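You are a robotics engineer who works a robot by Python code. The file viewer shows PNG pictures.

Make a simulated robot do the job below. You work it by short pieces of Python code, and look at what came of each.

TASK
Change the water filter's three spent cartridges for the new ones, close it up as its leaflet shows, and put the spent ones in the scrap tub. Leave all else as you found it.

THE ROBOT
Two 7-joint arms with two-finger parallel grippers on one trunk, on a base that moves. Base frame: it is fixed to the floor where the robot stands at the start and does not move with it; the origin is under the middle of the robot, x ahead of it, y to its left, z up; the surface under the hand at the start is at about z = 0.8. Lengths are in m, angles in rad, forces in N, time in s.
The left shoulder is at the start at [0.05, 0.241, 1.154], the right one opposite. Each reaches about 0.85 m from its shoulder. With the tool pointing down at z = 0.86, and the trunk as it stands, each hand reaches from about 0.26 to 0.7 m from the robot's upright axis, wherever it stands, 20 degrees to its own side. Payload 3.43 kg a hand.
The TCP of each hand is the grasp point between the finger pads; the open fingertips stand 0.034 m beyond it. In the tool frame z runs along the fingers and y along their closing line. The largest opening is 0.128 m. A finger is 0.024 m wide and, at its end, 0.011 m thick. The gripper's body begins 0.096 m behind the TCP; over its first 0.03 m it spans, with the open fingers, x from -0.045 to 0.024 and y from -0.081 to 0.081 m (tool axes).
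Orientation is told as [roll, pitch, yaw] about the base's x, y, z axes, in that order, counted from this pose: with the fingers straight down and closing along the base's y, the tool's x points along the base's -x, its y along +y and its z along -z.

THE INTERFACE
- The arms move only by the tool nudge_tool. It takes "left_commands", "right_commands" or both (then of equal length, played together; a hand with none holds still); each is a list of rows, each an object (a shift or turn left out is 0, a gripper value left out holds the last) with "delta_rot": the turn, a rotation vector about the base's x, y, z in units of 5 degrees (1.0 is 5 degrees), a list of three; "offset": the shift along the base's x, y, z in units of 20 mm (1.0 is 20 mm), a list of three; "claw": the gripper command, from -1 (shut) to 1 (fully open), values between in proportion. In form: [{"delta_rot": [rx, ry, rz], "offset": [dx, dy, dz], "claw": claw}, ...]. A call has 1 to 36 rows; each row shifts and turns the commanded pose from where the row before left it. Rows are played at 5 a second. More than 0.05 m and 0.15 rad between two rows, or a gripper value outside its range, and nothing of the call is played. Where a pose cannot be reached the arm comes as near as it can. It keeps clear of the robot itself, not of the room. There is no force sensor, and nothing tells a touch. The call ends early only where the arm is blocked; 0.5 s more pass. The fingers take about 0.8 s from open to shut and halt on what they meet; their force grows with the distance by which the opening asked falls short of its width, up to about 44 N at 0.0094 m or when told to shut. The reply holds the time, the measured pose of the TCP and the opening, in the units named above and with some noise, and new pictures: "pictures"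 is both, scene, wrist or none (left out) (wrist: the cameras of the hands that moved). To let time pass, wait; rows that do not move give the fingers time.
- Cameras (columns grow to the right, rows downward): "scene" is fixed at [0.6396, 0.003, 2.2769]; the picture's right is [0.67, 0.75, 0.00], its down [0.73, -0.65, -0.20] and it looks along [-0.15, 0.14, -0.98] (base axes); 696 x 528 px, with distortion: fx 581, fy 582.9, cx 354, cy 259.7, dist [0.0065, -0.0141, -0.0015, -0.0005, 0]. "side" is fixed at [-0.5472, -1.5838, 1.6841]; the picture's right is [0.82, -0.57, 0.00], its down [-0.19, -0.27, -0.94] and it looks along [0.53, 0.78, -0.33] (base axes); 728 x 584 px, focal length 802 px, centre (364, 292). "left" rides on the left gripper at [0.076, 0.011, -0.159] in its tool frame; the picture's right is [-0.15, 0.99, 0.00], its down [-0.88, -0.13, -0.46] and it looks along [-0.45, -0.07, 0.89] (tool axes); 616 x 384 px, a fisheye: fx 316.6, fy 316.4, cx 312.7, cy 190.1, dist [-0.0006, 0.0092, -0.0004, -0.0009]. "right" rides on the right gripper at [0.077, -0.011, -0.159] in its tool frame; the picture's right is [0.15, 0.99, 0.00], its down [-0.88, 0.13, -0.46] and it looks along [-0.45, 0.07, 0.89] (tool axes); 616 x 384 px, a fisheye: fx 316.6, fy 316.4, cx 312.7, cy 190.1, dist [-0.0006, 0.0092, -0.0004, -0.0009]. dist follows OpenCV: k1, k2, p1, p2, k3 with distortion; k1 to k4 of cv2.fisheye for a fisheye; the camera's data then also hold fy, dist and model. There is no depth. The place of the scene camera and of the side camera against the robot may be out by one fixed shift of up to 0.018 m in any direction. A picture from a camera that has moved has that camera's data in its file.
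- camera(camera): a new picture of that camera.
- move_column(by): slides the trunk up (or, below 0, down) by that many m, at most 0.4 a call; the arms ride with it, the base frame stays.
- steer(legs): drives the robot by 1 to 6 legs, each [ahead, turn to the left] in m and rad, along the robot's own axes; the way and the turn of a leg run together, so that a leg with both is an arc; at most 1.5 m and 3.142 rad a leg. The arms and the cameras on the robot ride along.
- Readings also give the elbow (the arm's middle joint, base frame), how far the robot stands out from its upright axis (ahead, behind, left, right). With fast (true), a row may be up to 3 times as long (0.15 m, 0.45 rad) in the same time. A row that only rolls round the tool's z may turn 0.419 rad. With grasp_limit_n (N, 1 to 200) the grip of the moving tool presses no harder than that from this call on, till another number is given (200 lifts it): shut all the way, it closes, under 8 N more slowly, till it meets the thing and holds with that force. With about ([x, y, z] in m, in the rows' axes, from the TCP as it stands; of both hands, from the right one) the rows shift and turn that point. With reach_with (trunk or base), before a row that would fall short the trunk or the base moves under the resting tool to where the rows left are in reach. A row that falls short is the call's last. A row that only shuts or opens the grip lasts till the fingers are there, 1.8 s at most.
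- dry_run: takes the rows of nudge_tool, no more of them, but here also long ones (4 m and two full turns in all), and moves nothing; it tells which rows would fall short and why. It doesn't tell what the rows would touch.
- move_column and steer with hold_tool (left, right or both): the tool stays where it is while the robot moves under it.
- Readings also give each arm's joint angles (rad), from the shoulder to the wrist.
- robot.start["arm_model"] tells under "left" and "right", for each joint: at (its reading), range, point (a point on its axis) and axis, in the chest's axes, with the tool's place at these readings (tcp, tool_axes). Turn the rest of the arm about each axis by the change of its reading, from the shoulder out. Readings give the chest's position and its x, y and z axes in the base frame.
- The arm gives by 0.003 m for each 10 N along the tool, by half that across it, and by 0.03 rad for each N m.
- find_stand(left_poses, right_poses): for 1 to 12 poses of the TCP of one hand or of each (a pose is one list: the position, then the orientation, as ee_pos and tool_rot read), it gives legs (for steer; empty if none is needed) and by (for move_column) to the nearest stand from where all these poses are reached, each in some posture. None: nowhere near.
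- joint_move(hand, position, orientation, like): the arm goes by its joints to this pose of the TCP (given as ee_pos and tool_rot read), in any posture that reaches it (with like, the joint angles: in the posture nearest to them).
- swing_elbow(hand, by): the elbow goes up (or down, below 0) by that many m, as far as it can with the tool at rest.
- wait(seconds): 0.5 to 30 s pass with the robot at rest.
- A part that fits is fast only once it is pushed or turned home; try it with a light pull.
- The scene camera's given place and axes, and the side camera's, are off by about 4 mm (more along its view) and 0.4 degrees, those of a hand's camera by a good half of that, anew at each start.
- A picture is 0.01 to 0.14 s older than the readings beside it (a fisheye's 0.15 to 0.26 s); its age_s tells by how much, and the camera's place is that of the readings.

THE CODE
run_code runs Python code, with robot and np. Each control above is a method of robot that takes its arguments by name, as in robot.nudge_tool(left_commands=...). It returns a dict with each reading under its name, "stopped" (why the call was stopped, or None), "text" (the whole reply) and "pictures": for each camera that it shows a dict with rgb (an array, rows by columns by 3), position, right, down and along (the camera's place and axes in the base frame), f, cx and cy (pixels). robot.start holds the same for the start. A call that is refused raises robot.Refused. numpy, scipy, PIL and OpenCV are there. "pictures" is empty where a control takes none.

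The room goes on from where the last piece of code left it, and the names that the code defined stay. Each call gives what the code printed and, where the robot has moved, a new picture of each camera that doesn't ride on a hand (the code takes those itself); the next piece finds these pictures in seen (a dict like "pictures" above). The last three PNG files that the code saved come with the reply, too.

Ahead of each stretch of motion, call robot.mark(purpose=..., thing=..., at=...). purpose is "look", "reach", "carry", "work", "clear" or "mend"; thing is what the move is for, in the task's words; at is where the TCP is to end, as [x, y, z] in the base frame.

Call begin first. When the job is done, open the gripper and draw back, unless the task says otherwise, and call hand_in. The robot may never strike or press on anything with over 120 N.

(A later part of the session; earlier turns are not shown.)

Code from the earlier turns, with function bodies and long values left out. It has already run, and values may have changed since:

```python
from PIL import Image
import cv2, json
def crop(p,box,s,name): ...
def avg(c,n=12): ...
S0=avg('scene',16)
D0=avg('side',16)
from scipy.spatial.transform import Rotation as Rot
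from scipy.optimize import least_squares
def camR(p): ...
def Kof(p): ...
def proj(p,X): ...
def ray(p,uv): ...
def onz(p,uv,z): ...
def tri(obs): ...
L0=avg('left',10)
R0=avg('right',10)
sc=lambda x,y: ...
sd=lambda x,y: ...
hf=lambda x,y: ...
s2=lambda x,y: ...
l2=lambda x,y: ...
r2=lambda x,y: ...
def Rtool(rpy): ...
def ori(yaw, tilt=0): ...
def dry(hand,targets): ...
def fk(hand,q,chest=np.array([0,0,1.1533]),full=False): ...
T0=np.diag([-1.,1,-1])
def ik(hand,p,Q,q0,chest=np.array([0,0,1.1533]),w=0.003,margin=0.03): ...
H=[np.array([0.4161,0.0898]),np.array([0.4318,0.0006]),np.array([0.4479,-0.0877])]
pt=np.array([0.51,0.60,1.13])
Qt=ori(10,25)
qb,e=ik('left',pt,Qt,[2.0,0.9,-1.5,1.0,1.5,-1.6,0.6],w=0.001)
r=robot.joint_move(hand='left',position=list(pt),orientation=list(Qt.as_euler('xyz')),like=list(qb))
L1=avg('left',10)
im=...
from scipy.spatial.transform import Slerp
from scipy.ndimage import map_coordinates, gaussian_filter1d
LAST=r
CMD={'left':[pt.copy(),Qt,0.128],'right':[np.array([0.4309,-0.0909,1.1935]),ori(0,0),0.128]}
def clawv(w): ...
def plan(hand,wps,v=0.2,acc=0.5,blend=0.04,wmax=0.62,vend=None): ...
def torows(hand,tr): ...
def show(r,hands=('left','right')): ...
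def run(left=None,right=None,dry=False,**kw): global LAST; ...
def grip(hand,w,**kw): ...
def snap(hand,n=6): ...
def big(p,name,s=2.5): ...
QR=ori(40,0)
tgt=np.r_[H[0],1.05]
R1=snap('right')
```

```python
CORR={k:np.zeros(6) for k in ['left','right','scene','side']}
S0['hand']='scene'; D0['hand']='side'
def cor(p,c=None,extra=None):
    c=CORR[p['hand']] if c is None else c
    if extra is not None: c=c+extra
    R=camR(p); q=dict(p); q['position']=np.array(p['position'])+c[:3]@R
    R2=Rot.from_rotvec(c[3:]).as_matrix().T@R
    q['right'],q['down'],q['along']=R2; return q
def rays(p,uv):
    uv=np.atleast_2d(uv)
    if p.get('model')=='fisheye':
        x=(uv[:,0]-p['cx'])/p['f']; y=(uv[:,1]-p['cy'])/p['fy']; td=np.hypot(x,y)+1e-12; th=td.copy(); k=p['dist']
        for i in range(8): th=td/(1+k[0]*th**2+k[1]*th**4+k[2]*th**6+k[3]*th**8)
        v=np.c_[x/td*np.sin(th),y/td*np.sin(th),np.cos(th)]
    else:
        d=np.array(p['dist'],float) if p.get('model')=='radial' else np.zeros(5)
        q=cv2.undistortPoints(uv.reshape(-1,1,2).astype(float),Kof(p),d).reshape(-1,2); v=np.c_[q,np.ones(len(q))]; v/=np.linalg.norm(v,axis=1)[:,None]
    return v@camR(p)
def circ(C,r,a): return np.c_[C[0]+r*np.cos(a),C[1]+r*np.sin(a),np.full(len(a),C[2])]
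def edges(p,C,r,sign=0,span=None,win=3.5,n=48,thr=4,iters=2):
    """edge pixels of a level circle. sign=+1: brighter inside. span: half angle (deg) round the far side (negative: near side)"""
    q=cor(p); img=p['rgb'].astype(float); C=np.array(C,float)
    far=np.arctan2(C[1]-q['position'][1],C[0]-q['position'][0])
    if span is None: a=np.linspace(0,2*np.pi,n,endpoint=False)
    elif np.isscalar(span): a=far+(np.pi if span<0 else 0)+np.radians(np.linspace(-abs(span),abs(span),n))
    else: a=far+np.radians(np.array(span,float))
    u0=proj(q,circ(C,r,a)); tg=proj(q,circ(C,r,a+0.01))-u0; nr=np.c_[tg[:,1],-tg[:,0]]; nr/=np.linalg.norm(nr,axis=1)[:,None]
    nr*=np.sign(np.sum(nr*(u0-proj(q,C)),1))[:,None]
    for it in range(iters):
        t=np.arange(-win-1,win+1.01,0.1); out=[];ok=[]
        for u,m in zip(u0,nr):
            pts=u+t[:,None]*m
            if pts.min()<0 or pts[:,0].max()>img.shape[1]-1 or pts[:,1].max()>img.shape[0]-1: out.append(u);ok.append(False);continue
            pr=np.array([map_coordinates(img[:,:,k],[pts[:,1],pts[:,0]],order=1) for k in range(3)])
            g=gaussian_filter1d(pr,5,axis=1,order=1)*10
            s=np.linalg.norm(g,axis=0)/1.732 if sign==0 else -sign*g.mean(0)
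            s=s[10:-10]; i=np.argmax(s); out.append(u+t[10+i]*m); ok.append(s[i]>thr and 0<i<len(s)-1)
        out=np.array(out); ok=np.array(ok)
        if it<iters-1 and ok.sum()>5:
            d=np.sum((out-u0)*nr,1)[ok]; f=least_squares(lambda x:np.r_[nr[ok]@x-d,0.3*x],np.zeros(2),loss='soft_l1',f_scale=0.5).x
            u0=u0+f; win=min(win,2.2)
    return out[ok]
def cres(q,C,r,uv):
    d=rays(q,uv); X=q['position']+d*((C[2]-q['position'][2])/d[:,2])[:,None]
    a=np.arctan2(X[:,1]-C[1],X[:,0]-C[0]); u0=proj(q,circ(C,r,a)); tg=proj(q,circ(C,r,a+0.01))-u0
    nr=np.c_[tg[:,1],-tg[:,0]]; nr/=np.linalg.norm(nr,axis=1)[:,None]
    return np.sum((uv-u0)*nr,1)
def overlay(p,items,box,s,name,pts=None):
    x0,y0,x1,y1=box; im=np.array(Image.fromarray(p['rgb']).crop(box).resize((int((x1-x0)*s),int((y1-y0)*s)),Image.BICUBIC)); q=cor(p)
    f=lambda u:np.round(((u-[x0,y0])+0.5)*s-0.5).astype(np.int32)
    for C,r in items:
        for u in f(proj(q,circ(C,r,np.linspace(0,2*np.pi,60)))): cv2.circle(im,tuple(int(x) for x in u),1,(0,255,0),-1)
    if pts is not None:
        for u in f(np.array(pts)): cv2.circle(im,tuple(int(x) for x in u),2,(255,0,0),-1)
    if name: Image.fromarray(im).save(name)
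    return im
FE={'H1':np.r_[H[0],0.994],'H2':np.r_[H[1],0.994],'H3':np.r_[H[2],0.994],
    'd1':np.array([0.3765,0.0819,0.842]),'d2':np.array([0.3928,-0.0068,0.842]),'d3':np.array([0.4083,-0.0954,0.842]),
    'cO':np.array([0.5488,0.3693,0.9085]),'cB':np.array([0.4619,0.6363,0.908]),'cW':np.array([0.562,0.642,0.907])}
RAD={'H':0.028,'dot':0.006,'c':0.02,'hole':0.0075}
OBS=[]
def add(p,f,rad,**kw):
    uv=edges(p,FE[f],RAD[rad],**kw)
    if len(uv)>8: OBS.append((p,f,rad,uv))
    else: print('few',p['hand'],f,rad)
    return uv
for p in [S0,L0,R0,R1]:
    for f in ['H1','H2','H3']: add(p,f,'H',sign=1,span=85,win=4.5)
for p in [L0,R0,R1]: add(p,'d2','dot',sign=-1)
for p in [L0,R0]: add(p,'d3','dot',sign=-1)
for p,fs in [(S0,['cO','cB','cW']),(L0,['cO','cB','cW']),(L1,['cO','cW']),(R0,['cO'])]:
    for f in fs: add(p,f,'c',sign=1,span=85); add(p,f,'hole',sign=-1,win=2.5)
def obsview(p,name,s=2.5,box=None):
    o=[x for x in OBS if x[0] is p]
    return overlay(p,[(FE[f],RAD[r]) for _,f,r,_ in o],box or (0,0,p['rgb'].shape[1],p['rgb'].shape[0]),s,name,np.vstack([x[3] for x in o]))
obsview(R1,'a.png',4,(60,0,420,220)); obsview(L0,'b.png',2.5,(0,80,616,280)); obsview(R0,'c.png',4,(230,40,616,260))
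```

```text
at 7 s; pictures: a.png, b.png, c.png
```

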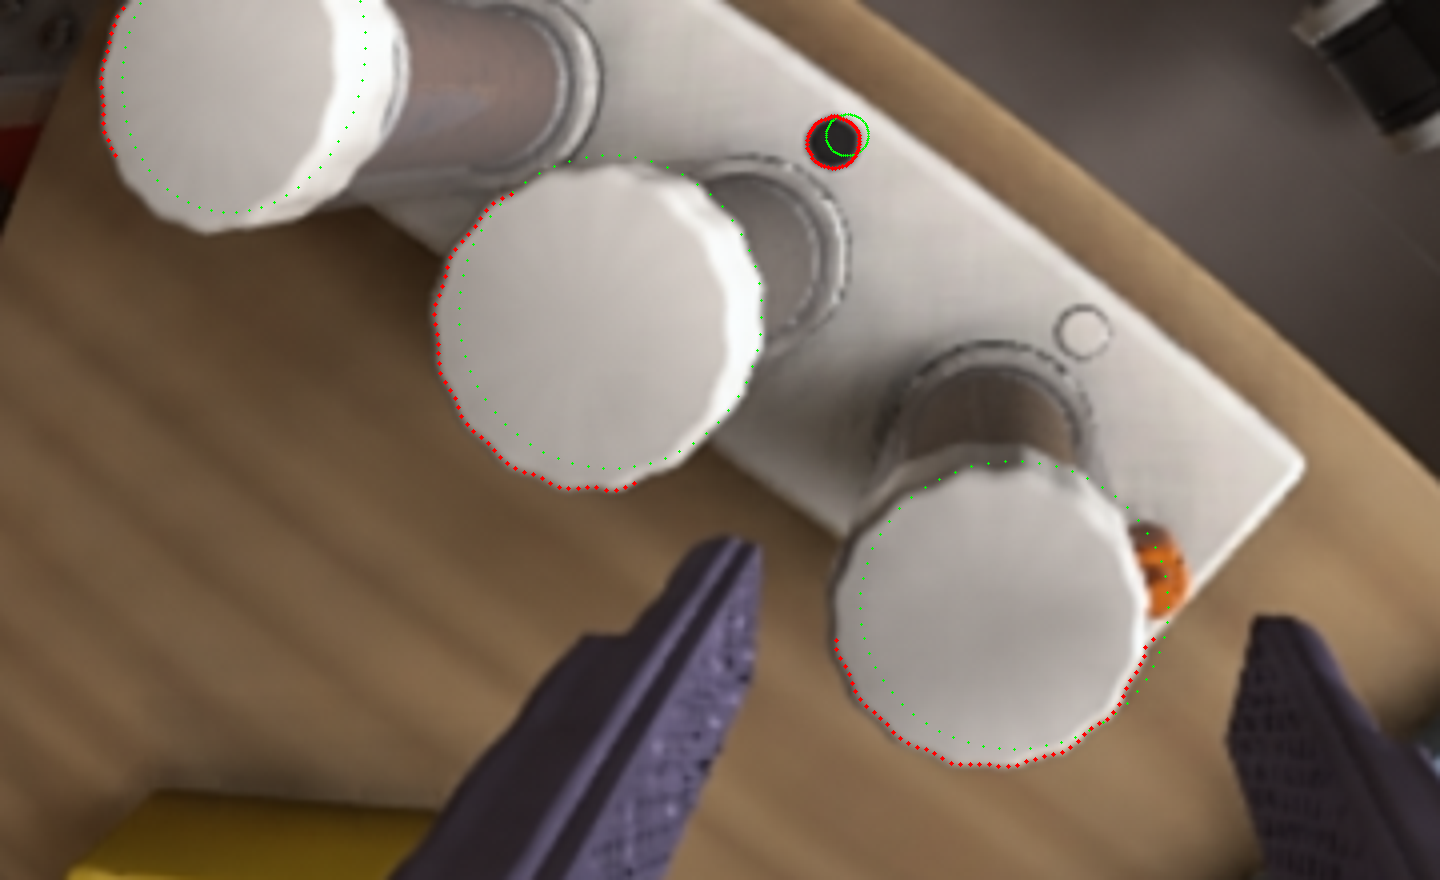

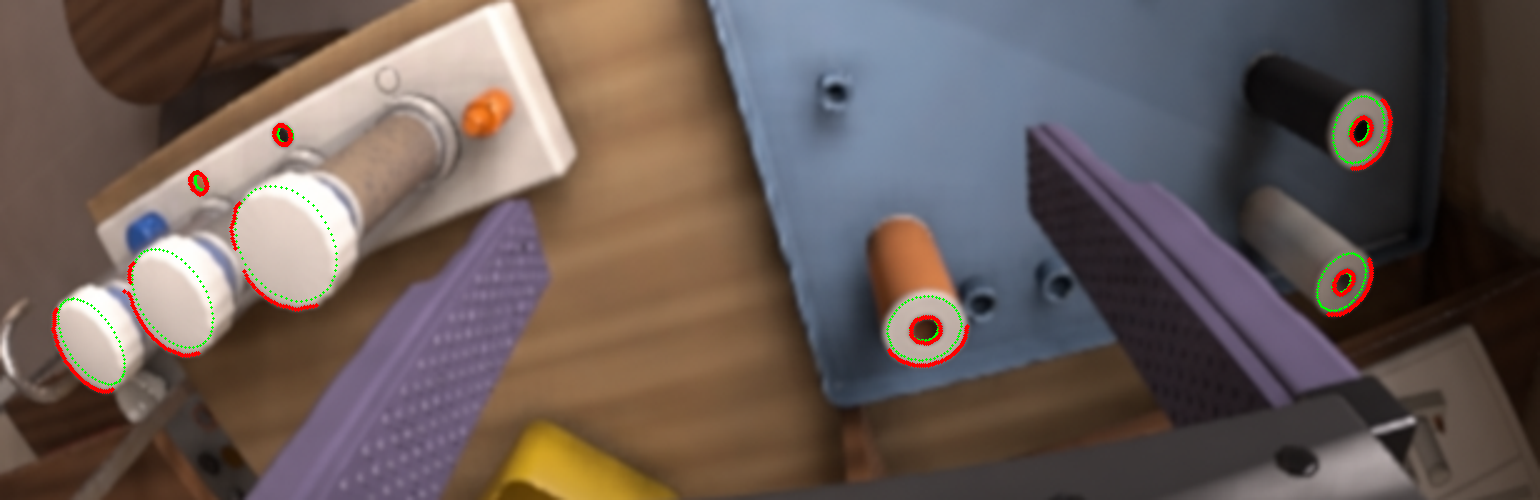

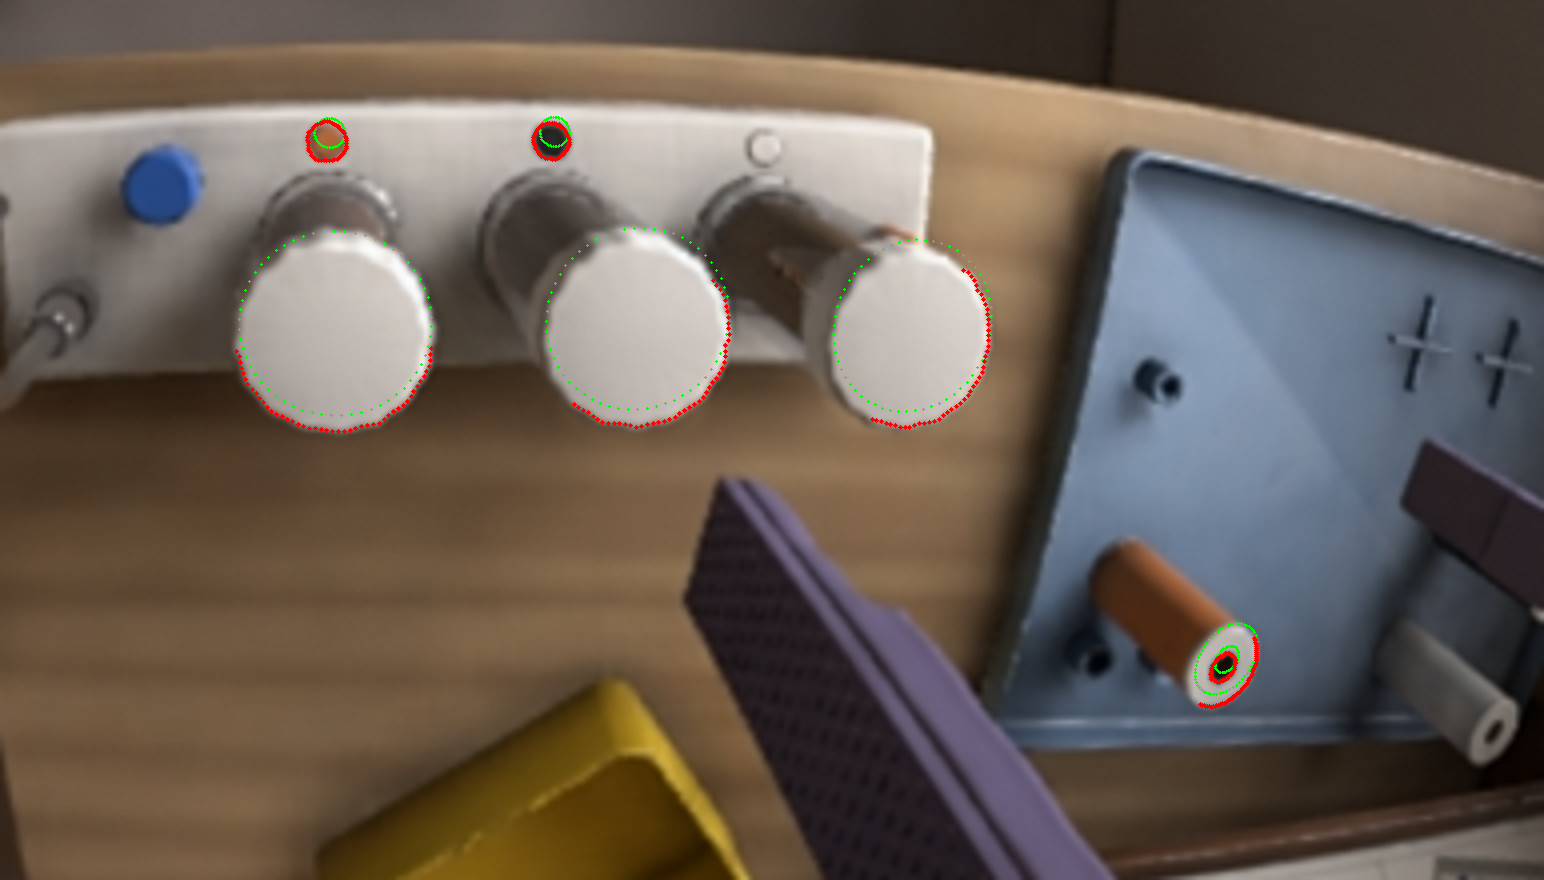

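```python
def toolpts(p,X): return p['tcp']+np.atleast_2d(X)@(p['Q'].as_matrix()@T0).T
def tips(p,w): return toolpts(p,[[0.012,-w/2,0.034],[-0.012,-w/2,0.034],[0.012,w/2,0.034],[-0.012,w/2,0.034]])
tiles=[];BOX=[]
for p,w in [(R0,0.1277),(R1,0.0782),(L0,0.1278),(L1,0.1278)]:
    u=proj(cor(p),tips(p,w)); row=[]
    for k in [0,2]:
        c=np.round(u[k:k+2].mean(0)).astype(int); b=(c[0]-20,c[1]-28,c[0]+20,c[1]+28); BOX.append(b)
        pp=dict(p); pp['rgb']=(255*(p['rgb']/255.)**0.6).astype(np.uint8)
        row.append(overlay(pp,[],b,10,None,u))
    tiles.append(np.hstack(row))
Image.fromarray(np.vstack([np.hstack(tiles[:2]),np.hstack(tiles[2:])])).save('a.png'); print(BOX)
```

```text
[(np.int64(199), np.int64(119), np.int64(239), np.int64(175)), (np.int64(385), np.int64(144), np.int64(425), np.int64(200)), (np.int64(233), np.int64(126), np.int64(273), np.int64(182)), (np.int64(350), np.int64(142), np.int64(390), np.int64(198)), (np.int64(200), np.int64(147), np.int64(240), np.int64(203)), (np.int64(386), np.int64(122), np.int64(426), np.int64(178)), (np.int64(200), np.int64(145), np.int64(240), np.int64(201)), (np.int64(385), np.int64(120), np.int64(425), np.int64(176))]
at 7 s; pictures: a.png
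```

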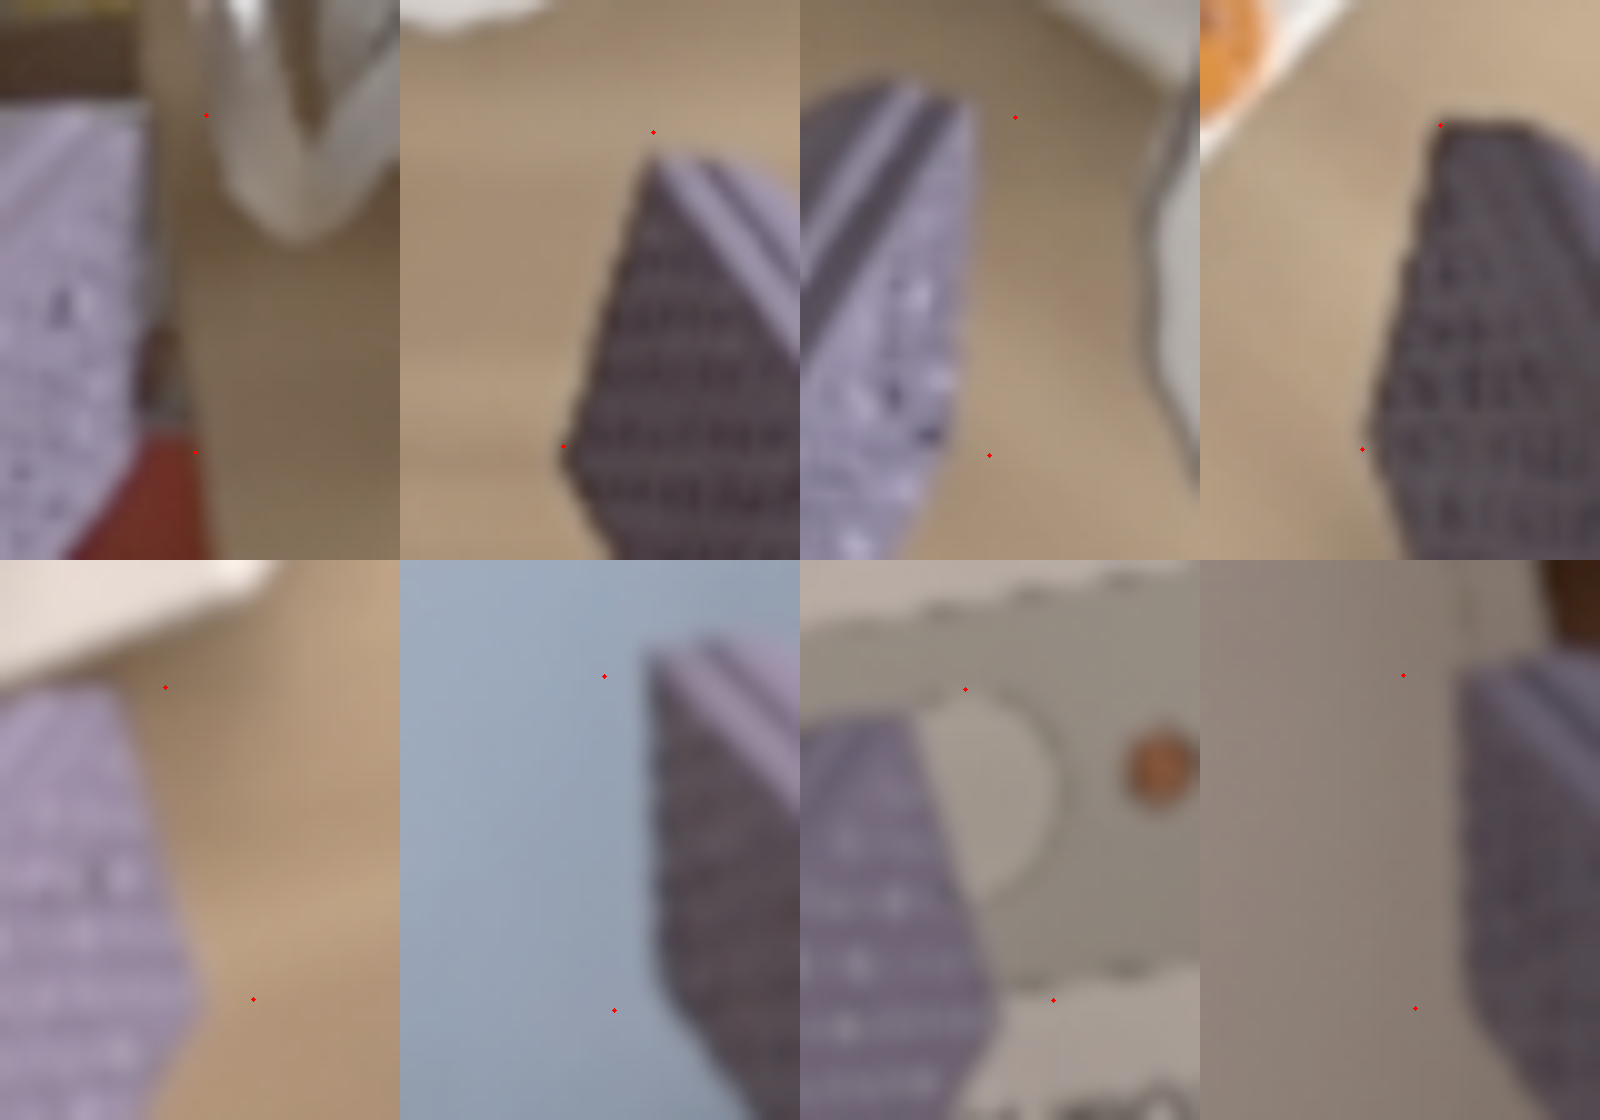

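```python
for p in [L0,L1,R0,R1]:
    T=p['Q'].as_matrix()@T0
    print(p['hand'],(p['position']-p['tcp'])@T, np.round(camR(p)@T,4).ravel())
for h,rr in [('left',robot.start),('left',LAST),('right',robot.start),('right',LAST)]:
    a,b=fk(h,rr[h+'_joint angles'],np.array(rr['chest position']))
    print(h,a-np.array(rr[h+'_ee_pos']),Rot.from_matrix(b@(Rot.from_euler('xyz',rr[h+'_tool_rot']).as_matrix()@T0).T).as_rotvec())
print(LAST['left_ee_pos'],LAST['left_tool_rot'])
p=robot.camera(camera='left')['pictures']['left']; print(p['position'],L1['position'],p['along'],L1['along'])
for p in [robot.start['pictures'].get(c) for c in ['left','right']]: print(None if p is None else p['position'])
```

```text
left [ 0.0771  0.0115 -0.1602] [-0.1433  0.9897 -0.001  -0.8822 -0.1282 -0.4531 -0.4486 -0.0641  0.8915]
left [ 0.0764  0.0124 -0.1616] [-0.1459  0.9893  0.0011 -0.8813 -0.1295 -0.4544 -0.4494 -0.0673  0.8908]
right [ 0.0756 -0.0118 -0.1596] [ 0.1459  0.9893 -0.0005 -0.8804  0.1296 -0.4562 -0.4513  0.067   0.8899]
right [ 0.0772 -0.0105 -0.1582] [ 0.147   0.9891  0.0018 -0.8805  0.1316 -0.4554 -0.4506  0.0654  0.8903]
left [ 0.0008  0.0008 -0.0001] [0.0003 0.0011 0.0025]
left [-0.0001  0.      0.001 ] [ 0.0002  0.0042 -0.0007]
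right [0.     0.0001 0.0005] [ 0.0016 -0.0002 -0.001 ]
right [-0.     -0.     -0.0006] [-0.0014 -0.0005 -0.0005]
[0.5097, 0.5991, 1.1287] [0.004, -0.438, 0.177]
[0.372  0.5864 1.2427] [0.3723 0.5862 1.2431] [ 0.7838  0.076  -0.6163] [ 0.7838  0.0757 -0.6164]
[0.3245 0.3254 1.2692]
[ 0.3549 -0.1027  1.3527]
at 7 s; pictures: none, as the robot has not moved
```

```python
def tp(k,x,y):
    b=BOX[k]; return np.array([b[0]+(x-400*(k%4))/10-.5,b[1]+(y-560*(k//4))/10-.5])
TIPS=[(R0,0.1277,np.array([tp(0,148,105),tp(0,130,435),tp(1,652,152),tp(1,556,462)])),
      (R1,0.0782,np.array([tp(2,978,100),tp(2,950,435),tp(3,1436,120),tp(3,1364,440)])),
      (L0,0.1278,np.array([tp(4,115,683),tp(4,210,1005),tp(5,643,650),tp(5,654,985)])),
      (L1,0.1278,np.array([tp(6,912,712),tp(6,1003,1028),tp(7,1455,668),tp(7,1464,1003)]))]
PTS=[(D0,'H1',sd(330,226)),(D0,'H2',sd(497,287)),(D0,'H3',sd(674,352)),(D0,'d3',sd(589,799)),(D0,'d2',sd(417,720)),(D0,'d1',sd(252,647)),(D0,'cO',sd(270,173)),
     (R1,'d1',(60+1083/4-.5,331/4-.5)),(R0,'d1',(230+765/4-.5,40+147/4-.5)),(L0,'d1',(387/2.5-.5,80+78/2.5-.5))]
MOUNT={'left':(np.array([0.0763,0.0113,-0.1594]),None),'right':(np.array([0.0766,-0.0112,-0.159]),None)}
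MR={'left':Rot.from_matrix([camR(p)@(p['Q'].as_matrix()@T0) for p in [L0,L1]]).mean().as_matrix(),'right':Rot.from_matrix([camR(p)@(p['Q'].as_matrix()@T0) for p in [R0,R1]]).mean().as_matrix()}
def ctool(p):
    """tool pose implied by the camera's data"""
    T=MR[p['hand']].T@camR(p); return np.array(p['position'])-T@MOUNT[p['hand']][0],T
GEO={'tipz':0.034,'gap':0.0}
def BA(verbose=True,sv=(0.0006,0.0015),same=()):
    views=[]
    for o in OBS+PTS:
        if not any(o[0] is v for v in views): views.append(o[0])
    hv=[v for v in views if v['hand'] in ('left','right')]
    fs=sorted({o[1] for o in OBS+PTS}); rs=sorted({o[2] for o in OBS}); cs=list(CORR)
    x0=np.r_[np.concatenate([CORR[c] for c in cs]),np.concatenate([FE[f] for f in fs]),[RAD[r] for r in rs],GEO['tipz'],GEO['gap'],np.concatenate([v.get('ex',np.zeros(6)) for v in hv])]
    def un(x):
        i=24; C={c:x[6*k:6*k+6] for k,c in enumerate(cs)}; F={f:x[i+3*k:i+3*k+3] for k,f in enumerate(fs)}; i+=3*len(fs)
        Rr={r:x[i+k] for k,r in enumerate(rs)}; i+=len(rs); g=x[i:i+2]; i+=2
        return C,F,Rr,g,x[i:].reshape(-1,6)
    def f(x,det=False):
        C,F,Rr,g,E=un(x); ex={id(v):E[k] for k,v in enumerate(hv)}
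        Q={id(v):cor(v,C[v['hand']],ex.get(id(v))) for v in views}; out=[]
        for p,fn,rn,uv in OBS:
            e=cres(Q[id(p)],F[fn],Rr[rn],uv); out.append(e/0.35*np.sqrt(4/len(e)))
            if det and np.std(e)+abs(e.mean())>0.6: print(' obs',p['hand'],[k for k,v in enumerate(views) if v is p],fn,rn,round(e.mean(),2),round(e.std(),2))
        for p,fn,uv in PTS:
            e=proj(Q[id(p)],F[fn])[0]-uv; out.append(e/0.5)
            if det and np.abs(e).max()>0.8: print(' pt',p['hand'],fn,e)
        for p,w,uv in TIPS:
            t,T=ctool(p); h=(w+g[1])/2
            X=t+np.array([[0.012,-h,g[0]],[-0.012,-h,g[0]],[0.012,h,g[0]],[-0.012,h,g[0]]])@T.T
            e=proj(cor(p,C[p['hand']]),X)-uv; out.append(e.ravel()/1.0)
            if det: print(' tip',p['hand'],np.round(e.ravel(),1))
        for c in cs: out.append(C[c]/(np.r_[[0.0025]*3,[0.004]*3] if c in('left','right') else np.r_[[0.008]*3,[0.007]*3]))
        out.append((E/np.r_[[sv[0]]*3,[sv[1]]*3]).ravel()); out.append([(g[0]-0.034)/0.003,g[1]/0.002])
        for grp in [('H1','H2','H3'),('d1','d2','d3'),('cO','cB','cW')]+list(same):
            grp=[a for a in grp if a in F]
            out.append([(F[a][2]-F[grp[0]][2])/0.0002 for a in grp[1:]])
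        for a,b,c in [('H1','H2','H3'),('d1','d2','d3')]: out.append((F[a]+F[c]-2*F[b])[:2]/0.0005)
        return np.concatenate(out)
    r=least_squares(f,x0,x_scale=1e-3,loss='soft_l1',f_scale=2,max_nfev=25)
    C,F,Rr,g,E=un(r.x); CORR.update(C); FE.update(F); RAD.update(Rr); GEO.update(tipz=g[0],gap=g[1])
    for k,v in enumerate(hv): v['ex']=E[k]
    if verbose:
        f(r.x,True); print('cost',r.cost); print(CORR); print(Rr,GEO)
        sg=np.sqrt(np.diag(np.linalg.pinv(r.jac.T@r.jac)))
        for k,fn in enumerate(fs): print(fn,F[fn],'+-',np.round(sg[24+3*k:27+3*k]*1000,1))
        for k,v in enumerate(hv): print(v['hand'],'view err mm',np.round(E[k][:3]@camR(v)*1000,1),'reading-cam',np.round((v['tcp']-ctool(v)[0])*1000,1))
BA()
```

```text
obs scene [0] H1 H -0.04 0.61
 obs scene [0] H3 H 0.06 0.62
 obs left [4] cW hole -0.4 0.29
 tip right [-1.9  0.  -1.3  2.9  0.8  0.   0.4  2.4]
 tip right [ 0.5 -1.8  0.3  0.8  0.2 -1.3 -1.3  1.2]
 tip left [-1.7  0.9 -1.5  2.8  3.5  2.4  2.7  5.3]
 tip left [ 13.9 -53.8  14.7 -72.2 -17.1 -37.5 -22.  -56. ]
cost 1573.4945665189337
{'left': array([-0.0021,  0.0865, -0.1596, -0.0038,  0.0118, -0.0053]), 'right': array([ 0.0005,  0.0903, -0.1633,  0.0043,  0.0072, -0.0085]), 'scene': array([ 0.005 , -0.0182, -0.1544,  0.0139, -0.003 , -0.0102]), 'side': array([ 0.011 , -0.1543, -0.0065,  0.0132, -0.0038, -0.0107])}
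{'H': np.float64(0.028034124452097235), 'c': np.float64(0.02221814878348205), 'dot': np.float64(0.007309485197584298), 'hole': np.float64(0.008126478136699788)} {'tipz': np.float64(-0.16521996193932315), 'gap': np.float64(-0.0029124633267154495)}
H1 [0.4202 0.0911 1.1853] +- [ 1.   1.  28.7]
H2 [0.4367 0.0042 1.1853] +- [ 1.   0.9 28.7]
H3 [ 0.4531 -0.083   1.1854] +- [ 1.1  1.  28.7]
cB [0.4594 0.6236 1.1039] +- [ 1.8  3.  29. ]
cO [0.5453 0.3644 1.1039] +- [ 1.6  1.8 29. ]
cW [0.5555 0.6289 1.1039] +- [ 2.1  2.9 29. ]
d1 [0.3805 0.0827 1.0342] +- [ 1.1  1.1 29.1]
d2 [ 0.3971 -0.0045  1.0342] +- [ 1.1  1.  29.1]
d3 [ 0.4134 -0.0916  1.0342] +- [ 1.2  1.1 29.1]
left view err mm [-1.5 -3.8  0.4] reading-cam [ 1.  -0.5 -0.7]
right view err mm [-0.5  1.5 -1. ] reading-cam [-0.3  0.5 -0.2]
right view err mm [-0.4 -0.6  0.1] reading-cam [2.3 0.5 1.5]
left view err mm [45.2  2.3  6.6] reading-cam [135.5   9.7  63. ]
at 7 s; pictures: none, as the robot has not moved
```

```python
def ctool(p):
    T=camR(p).T@MR[p['hand']]; return np.array(p['position'])-T@MOUNT[p['hand']][0],T
for k in CORR: CORR[k]=np.zeros(6)
FE.update({'H1':np.r_[H[0],0.994],'H2':np.r_[H[1],0.994],'H3':np.r_[H[2],0.994],
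    'd1':np.array([0.3765,0.0819,0.842]),'d2':np.array([0.3928,-0.0068,0.842]),'d3':np.array([0.4083,-0.0954,0.842]),
    'cO':np.array([0.5488,0.3693,0.9085]),'cB':np.array([0.4619,0.6363,0.908]),'cW':np.array([0.562,0.642,0.907])})
GEO.update(tipz=0.034,gap=0.)
for p in [L0,L1,R0,R1]: p['ex']=np.zeros(6)
BA()
```

```text
obs scene [0] H1 H -0.09 0.58
 tip right [-0.3  1.4  0.5  2.4 -0.7 -0.5 -0.2  0.3]
 tip right [-0.2 -0.8  0.   0.   0.8 -1.2  0.1 -0.4]
 tip left [-0.3 -0.4 -0.4 -0.5  0.2 -0.1  0.   0.9]
 tip left [ 0.  -1.3  0.3 -0.8 -0.   0.1  0.   1.1]
cost 61.98489891327999
{'left': array([ 0.0003,  0.0002,  0.0036, -0.0037,  0.0021,  0.0023]), 'right': array([ 0.001 ,  0.0021,  0.0001,  0.0034,  0.0038, -0.0018]), 'scene': array([ 0.0045,  0.0031,  0.004 ,  0.0011, -0.0007, -0.0028]), 'side': array([ 0.0019, -0.0002,  0.0036,  0.001 ,  0.0024, -0.0048])}
{'H': np.float64(0.02841672147819255), 'c': np.float64(0.022459604426304066), 'dot': np.float64(0.007428816638401294), 'hole': np.float64(0.008216287273758246)} {'tipz': np.float64(0.03137929711289913), 'gap': np.float64(0.002190859944217122)}
H1 [0.4198 0.0915 0.996 ] +- [0.7 0.6 1.7]
H2 [0.4358 0.0029 0.996 ] +- [0.8 0.6 1.7]
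H3 [ 0.4517 -0.0858  0.9962] +- [0.8 0.7 1.7]
cB [0.4652 0.6342 0.9111] +- [1.1 1.1 1.9]
cO [0.5509 0.3693 0.9111] +- [1.  0.6 1.9]
cW [0.5635 0.6388 0.9111] +- [1.2 1.  1.9]
d1 [0.3794 0.0834 0.8423] +- [1.  0.7 1.9]
d2 [ 0.3956 -0.0054  0.8423] +- [1.  0.7 1.9]
d3 [ 0.4114 -0.0941  0.8423] +- [1.  0.8 1.9]
left view err mm [ 0.4 -0.4 -0.3] reading-cam [ 0.8 -0.5 -0.7]
right view err mm [-0.3 -0.2  0. ] reading-cam [-1.1  0.5 -0.6]
right view err mm [-0.1  0.3 -0. ] reading-cam [ 0.9 -0.   0.8]
left view err mm [-0.   0.3  0.3] reading-cam [ 1.1 -0.7 -2. ]
at 7 s; pictures: none, as the robot has not moved
```

```python
def est(p):
    t,T=ctool(p); return t,Rot.from_matrix(T@T0.T)
tgt=np.r_[FE['H1'][:2],0.992]
t,Qe=est(R1); off=CMD['right'][0]-t; print(off,(Qe*QR.inv()).as_rotvec())
robot.mark(purpose='reach',thing='housing 1',at=list(tgt))
run(right=plan('right',[(np.r_[tgt[:2]+off[:2]*0.7,1.03],),(tgt+off*0.7,)],v=0.1))
R2=snap('right'); t,Qe=est(R2); print(t,(Qe*QR.inv()).as_rotvec())
uv=add(R2,'H1','H',sign=1,span=60); add(R2,'H2','H',sign=1,span=85); add(R2,'d2','dot',sign=-1)
obsview(R2,'a.png')
```

```text
[ 0.0015  0.0022 -0.0007] [ 0.005  -0.0032  0.0024]
right pos [0.4209 0.09   0.9921] err mm [ 0.1 -3.   0.6] rot err [ 0.0049 -0.0011  0.0019] open 0.0782 q [1.85, -0.065, -1.669, 1.342, 1.868, -1.52, 0.688] elbow [0.3486, -0.203, 1.2358]
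t 8.1 stopped None chest [-0.001, 0.0003, 1.1541]
right joints allow a turn about the tool's z of [2.443, -3.665]
[0.4214 0.0922 0.9928] [ 0.0045 -0.0013  0.0011]
at 8 s; pictures: scene, side, a.png
```

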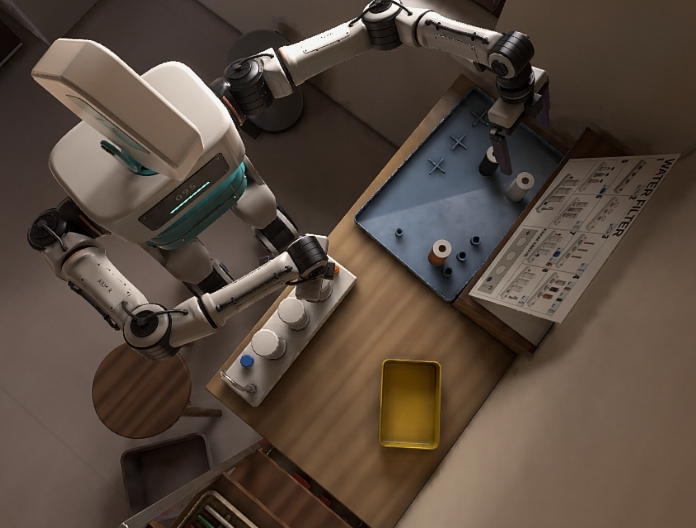

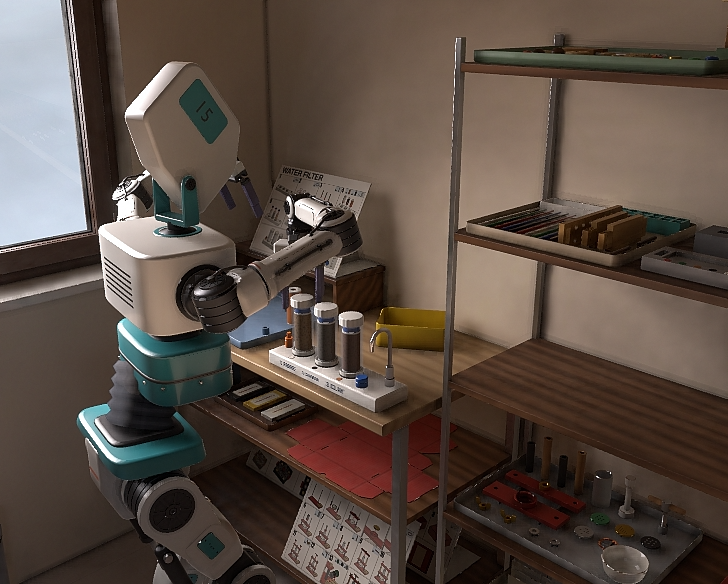

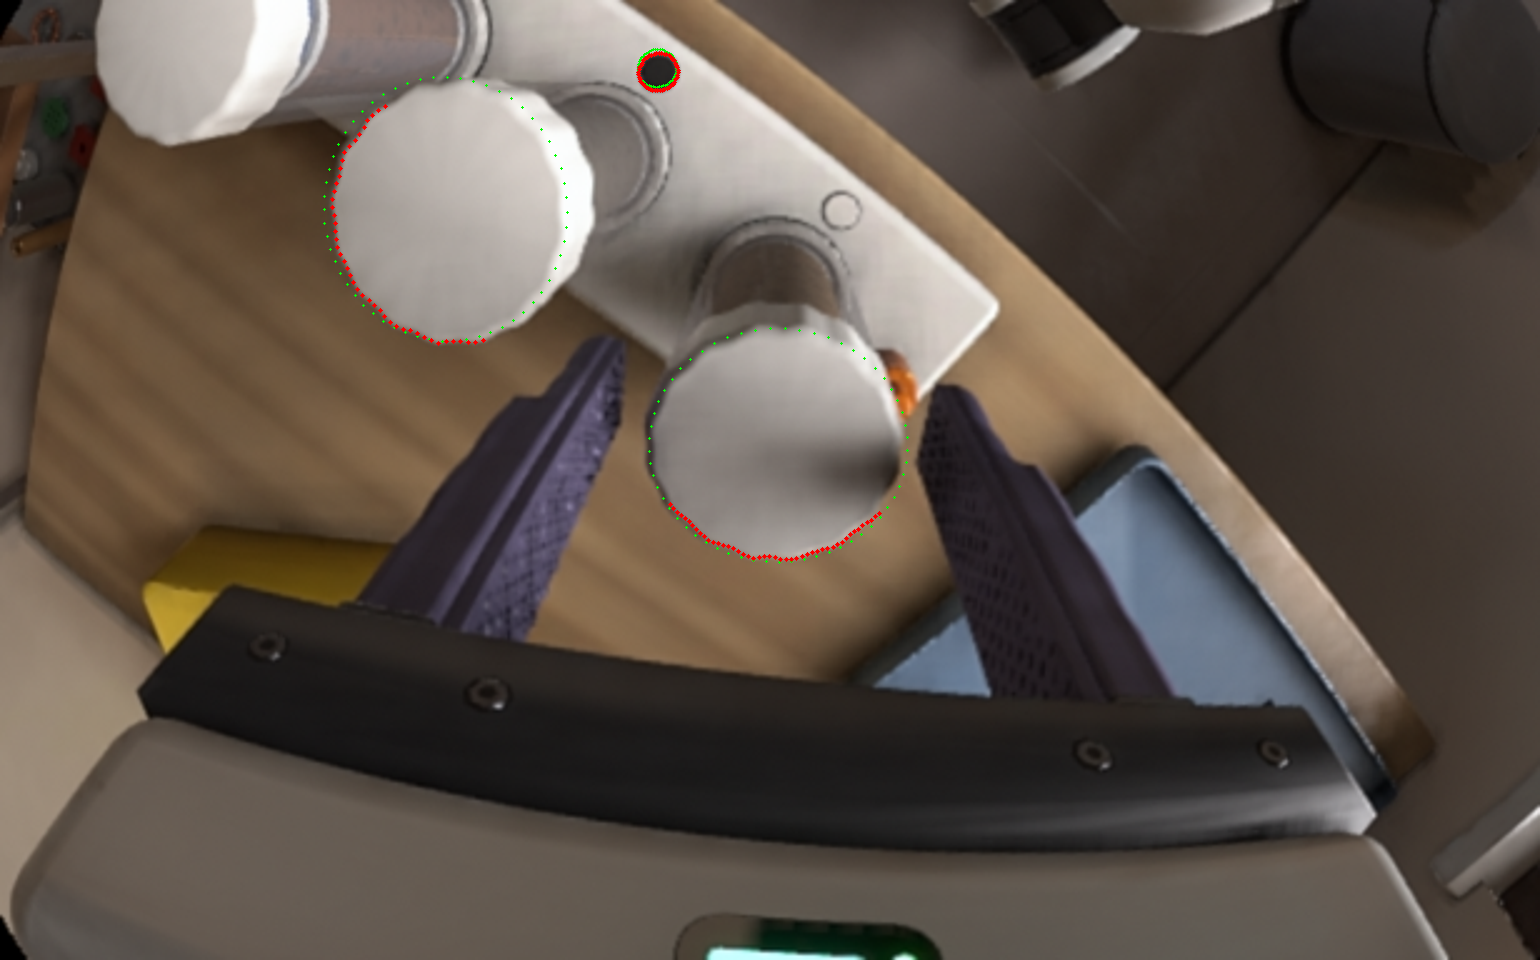

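```python
PTS.append((R2,'d1',(842/2.5-.5,210/2.5-.5)))
BA(sv=(0.001,0.001))
def truepose(p):
    t,T=ctool(p); e=p.get('ex',np.zeros(6)); return t+e[:3]@camR(p),T
for p in [R0,R1,R2]: print(truepose(p)[0],p['tcp'],ctool(p)[0])
t,T=truepose(R2); print('H1 in tool',(FE['H1']-t)@T)
```

```text
obs scene [0] H1 H -0.09 0.58
 tip right [-0.2  1.5  0.6  2.4 -0.8 -0.4 -0.3  0.2]
 tip right [-0.2 -0.7  0.  -0.1  0.8 -1.1  0.1 -0.4]
 tip left [-0.3 -0.2 -0.4 -0.4  0.2 -0.   0.   0.8]
 tip left [-0.  -1.1  0.3 -0.7 -0.   0.2  0.   1. ]
cost 74.50299113177779
{'left': array([ 0.0002, -0.0002,  0.0035, -0.0046,  0.0028,  0.0028]), 'right': array([ 0.0012,  0.0018, -0.0003,  0.0025,  0.0031, -0.0018]), 'scene': array([ 0.0041,  0.0038,  0.0033,  0.0015, -0.0002, -0.0025]), 'side': array([ 0.0021,  0.0013,  0.0022,  0.0013,  0.0025, -0.0052])}
{'H': np.float64(0.028480341944094933), 'c': np.float64(0.02250708903452834), 'dot': np.float64(0.007476720245851859), 'hole': np.float64(0.008231669238643347)} {'tipz': np.float64(0.03181920370290177), 'gap': np.float64(0.0025547475961112307)}
H1 [0.4199 0.0915 0.995 ] +- [0.8 0.6 1.8]
H2 [0.4359 0.0029 0.995 ] +- [0.8 0.7 1.8]
H3 [ 0.4518 -0.086   0.9951] +- [0.9 0.8 1.8]
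cB [0.4655 0.6348 0.9104] +- [1.2 1.3 2. ]
cO [0.5511 0.3696 0.9104] +- [1.  0.7 2. ]
cW [0.564  0.6395 0.9105] +- [1.3 1.2 2. ]
d1 [0.3797 0.0834 0.841 ] +- [0.9 0.7 2. ]
d2 [ 0.3959 -0.0055  0.841 ] +- [0.9 0.7 2. ]
d3 [ 0.4117 -0.0944  0.8409] +- [1.  0.9 2. ]
left view err mm [ 0.7 -0.5 -0.8] reading-cam [ 0.8 -0.5 -0.7]
right view err mm [-0.4 -0.5 -0.5] reading-cam [-1.1  0.5 -0.6]
right view err mm [-0.   0.7 -1. ] reading-cam [ 0.9 -0.   0.8]
left view err mm [0.  0.7 0.5] reading-cam [ 1.1 -0.7 -2. ]
right view err mm [-0.7 -0.8  3. ] reading-cam [-0.5 -2.2 -0.7]
[ 0.4314 -0.0917  1.1934] [ 0.4308 -0.0907  1.1933] [ 0.4319 -0.0912  1.1939]
[0.4146 0.0883 1.0496] [0.4155 0.0876 1.0515] [0.4146 0.0876 1.0507]
[0.4207 0.0914 0.9958] [0.4209 0.09   0.9921] [0.4214 0.0922 0.9928]
H1 in tool [0.0005 0.0006 0.0008]
at 8 s; pictures: none, as the robot has not moved
```

```python
R2b=snap('right'); print(R2b['position'],R2['position'],R2b['age_s'])
uv2=edges(R2b,FE['H2'],RAD['H'],sign=1,span=85); uv1=edges(R2,FE['H2'],RAD['H'],sign=1,span=85)
for p,uv in [(R2,uv1),(R2b,uv2)]: print(np.mean(cres(cor(p),FE['H2'],RAD['H'],uv)),uv[:,0].min())
d=np.abs(R2b['rgb'].astype(float)-R2['rgb']).mean(2); print(d.max()); Image.fromarray(np.clip(d*6,0,255).astype(np.uint8)).save('a.png')
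```

```text
[0.3698 0.0336 1.1515] [0.3698 0.0336 1.1515] 0.178
1.917833139829896 132.5372945717209
1.9126919702136718 132.53993654465967
16.0
at 8 s; pictures: a.png
```

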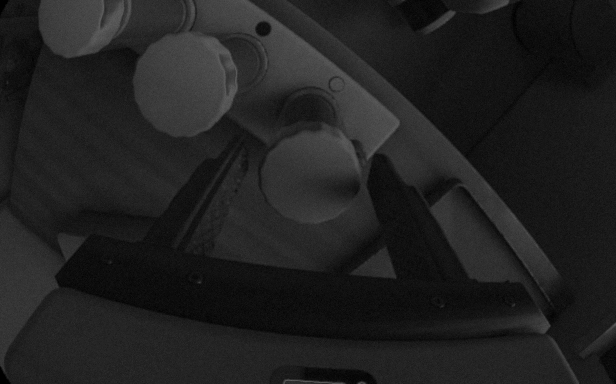

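```python
robot.mark(purpose='work',thing='housing 1',at=list(tgt+[0,0,0.006]))
grip('right',0.04)
R3=snap('right'); D3=avg('side',6)
p0=CMD['right'][0].copy()
run(right=plan('right',[(p0+[0,0,0.006],)],v=0.015)+[(p0+[0,0,0.006],QR,0.04)])
R4=snap('right'); D4=avg('side',6)
def pair(a,b,box,s,name):
    ims=[np.array(Image.fromarray(x['rgb']).crop(box).resize((int((box[2]-box[0])*s),int((box[3]-box[1])*s)),Image.LANCZOS)) for x in (a,b)]
    Image.fromarray(np.hstack(ims)).save(name)
pair(D3,D4,(262,280,372,410),7,'a.png'); pair(R3,R4,(200,10,420,240),3.5,'b.png')
print(est(R3)[0],est(R4)[0])
```

```text
right pos [0.4212 0.0897 0.992 ] err mm [ 0.4 -3.3  0.5] rot err [ 0.0046 -0.0039  0.0019] open 0.0579 q [1.85, -0.066, -1.669, 1.342, 1.866, -1.52, 0.688] elbow [0.3486, -0.203, 1.2358]
t 9.1 stopped None chest [-0.001, 0.0002, 1.1541]
right joints allow a turn about the tool's z of [2.443, -3.665]
right pos [0.4212 0.0897 0.992 ] err mm [ 0.4 -3.3 -5.5] rot err [ 0.0033 -0.0024  0.0019] open 0.0579 q [1.852, -0.065, -1.667, 1.347, 1.866, -1.522, 0.689] elbow [0.3483, -0.2009, 1.235]
t 10.0 stopped None chest [0.0016, 0.0004, 1.1529]
right joints allow a turn about the tool's z of [2.443, -3.665]
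[0.4217 0.0919 0.9928] [0.4218 0.092  0.9928]
at 10 s; pictures: scene, side, a.png, b.png
```

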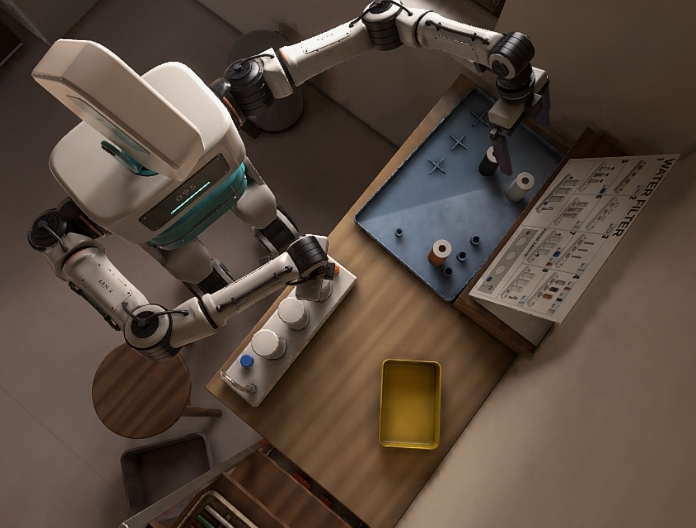

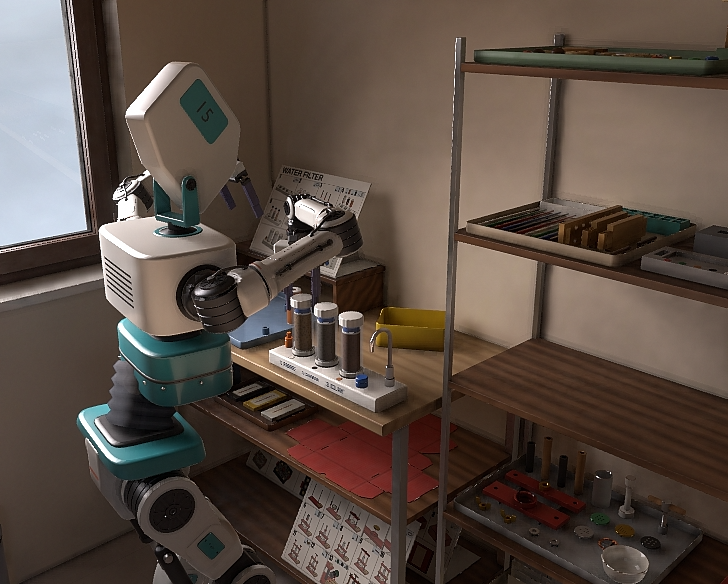

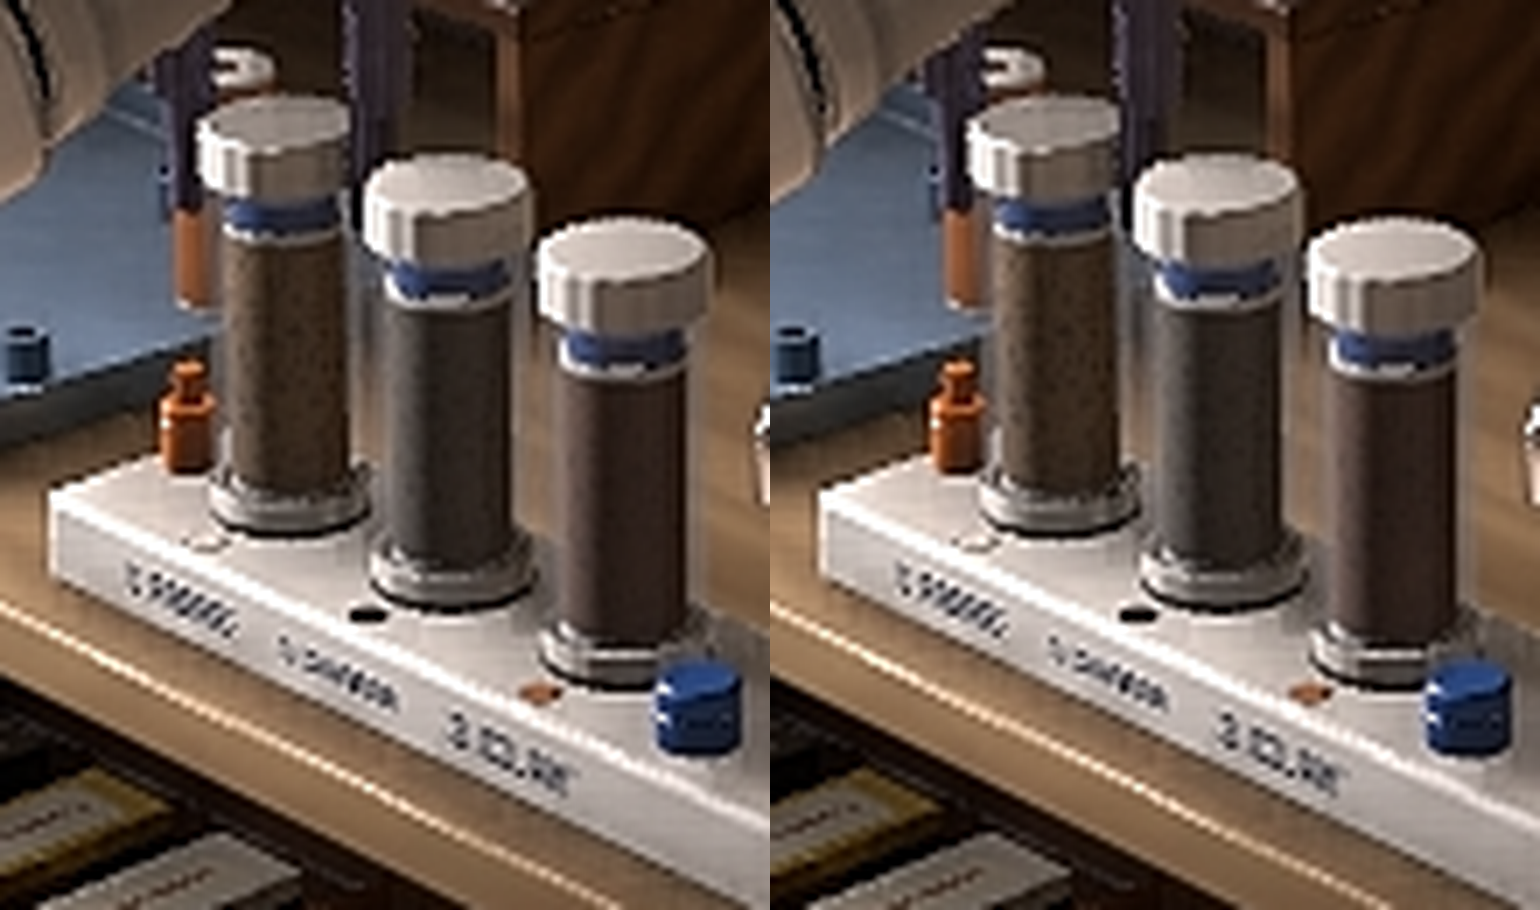

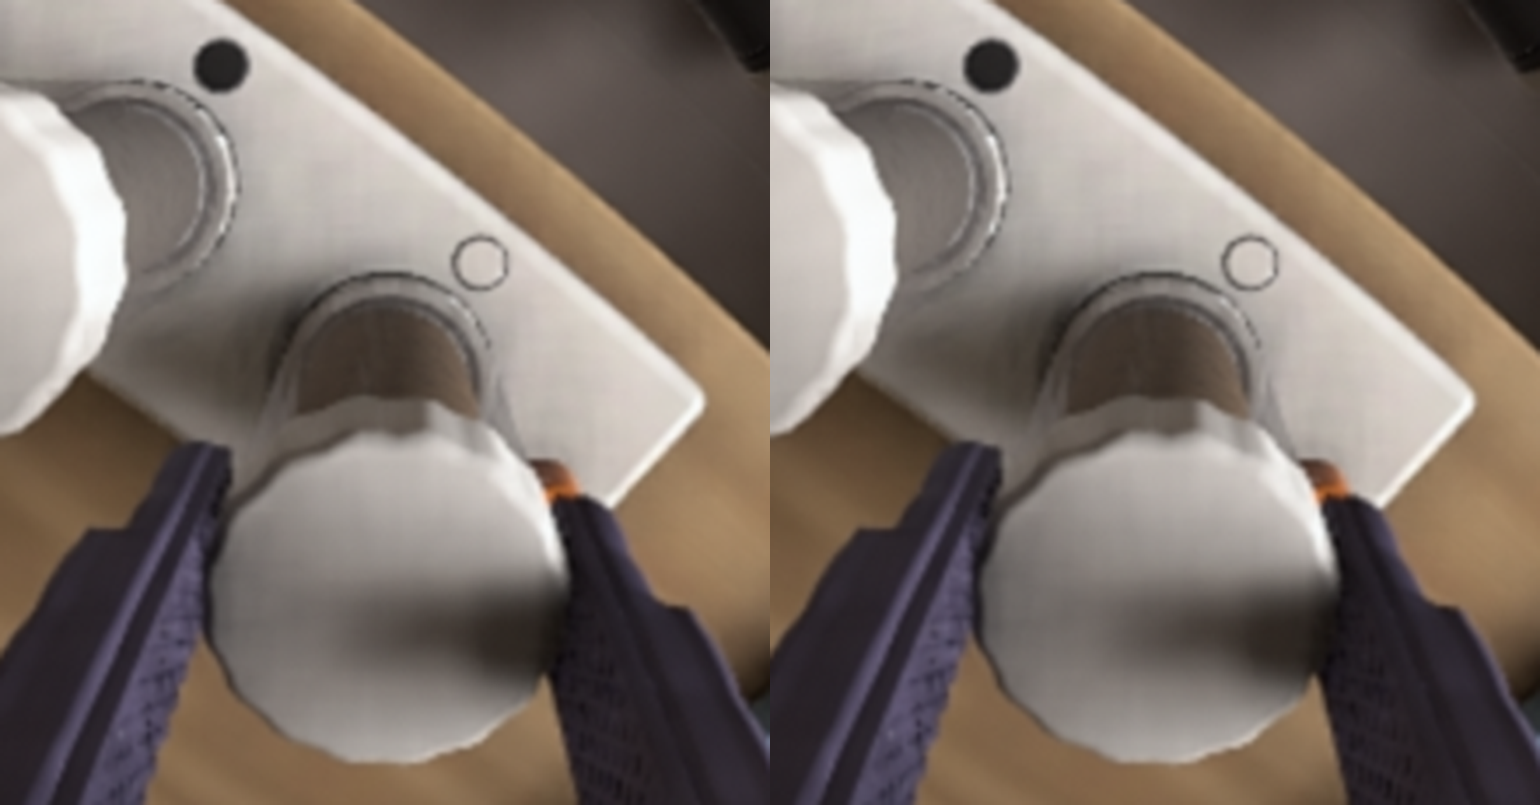

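```python
robot.mark(purpose='work',thing='housing 1',at=list(tgt+[0,0,0.0095]))
run(right=plan('right',[(p0+[0,0,0.0095],)],v=0.015)+[(p0+[0,0,0.0095],QR,0.04)])
R4=snap('right'); D4=avg('side',6)
pair(D3,D4,(262,280,372,410),7,'a.png'); pair(R3,R4,(200,10,420,240),3.5,'b.png')
print(est(R3)[0],est(R4)[0])
```

```text
right pos [0.4209 0.0917 0.995 ] err mm [ 0.1 -1.3 -6. ] rot err [ 0.007  -0.0006 -0.0011] open 0.0579 q [1.866, -0.061, -1.681, 1.347, 1.885, -1.506, 0.686] elbow [0.3466, -0.2023, 1.2412]
t 10.8 stopped None chest [0.0018, 0.0002, 1.1532]
right joints allow a turn about the tool's z of [2.443, -3.665]
[0.4217 0.0919 0.9928] [0.4224 0.0891 0.9944]
at 11 s; pictures: scene, side, a.png, b.png
```

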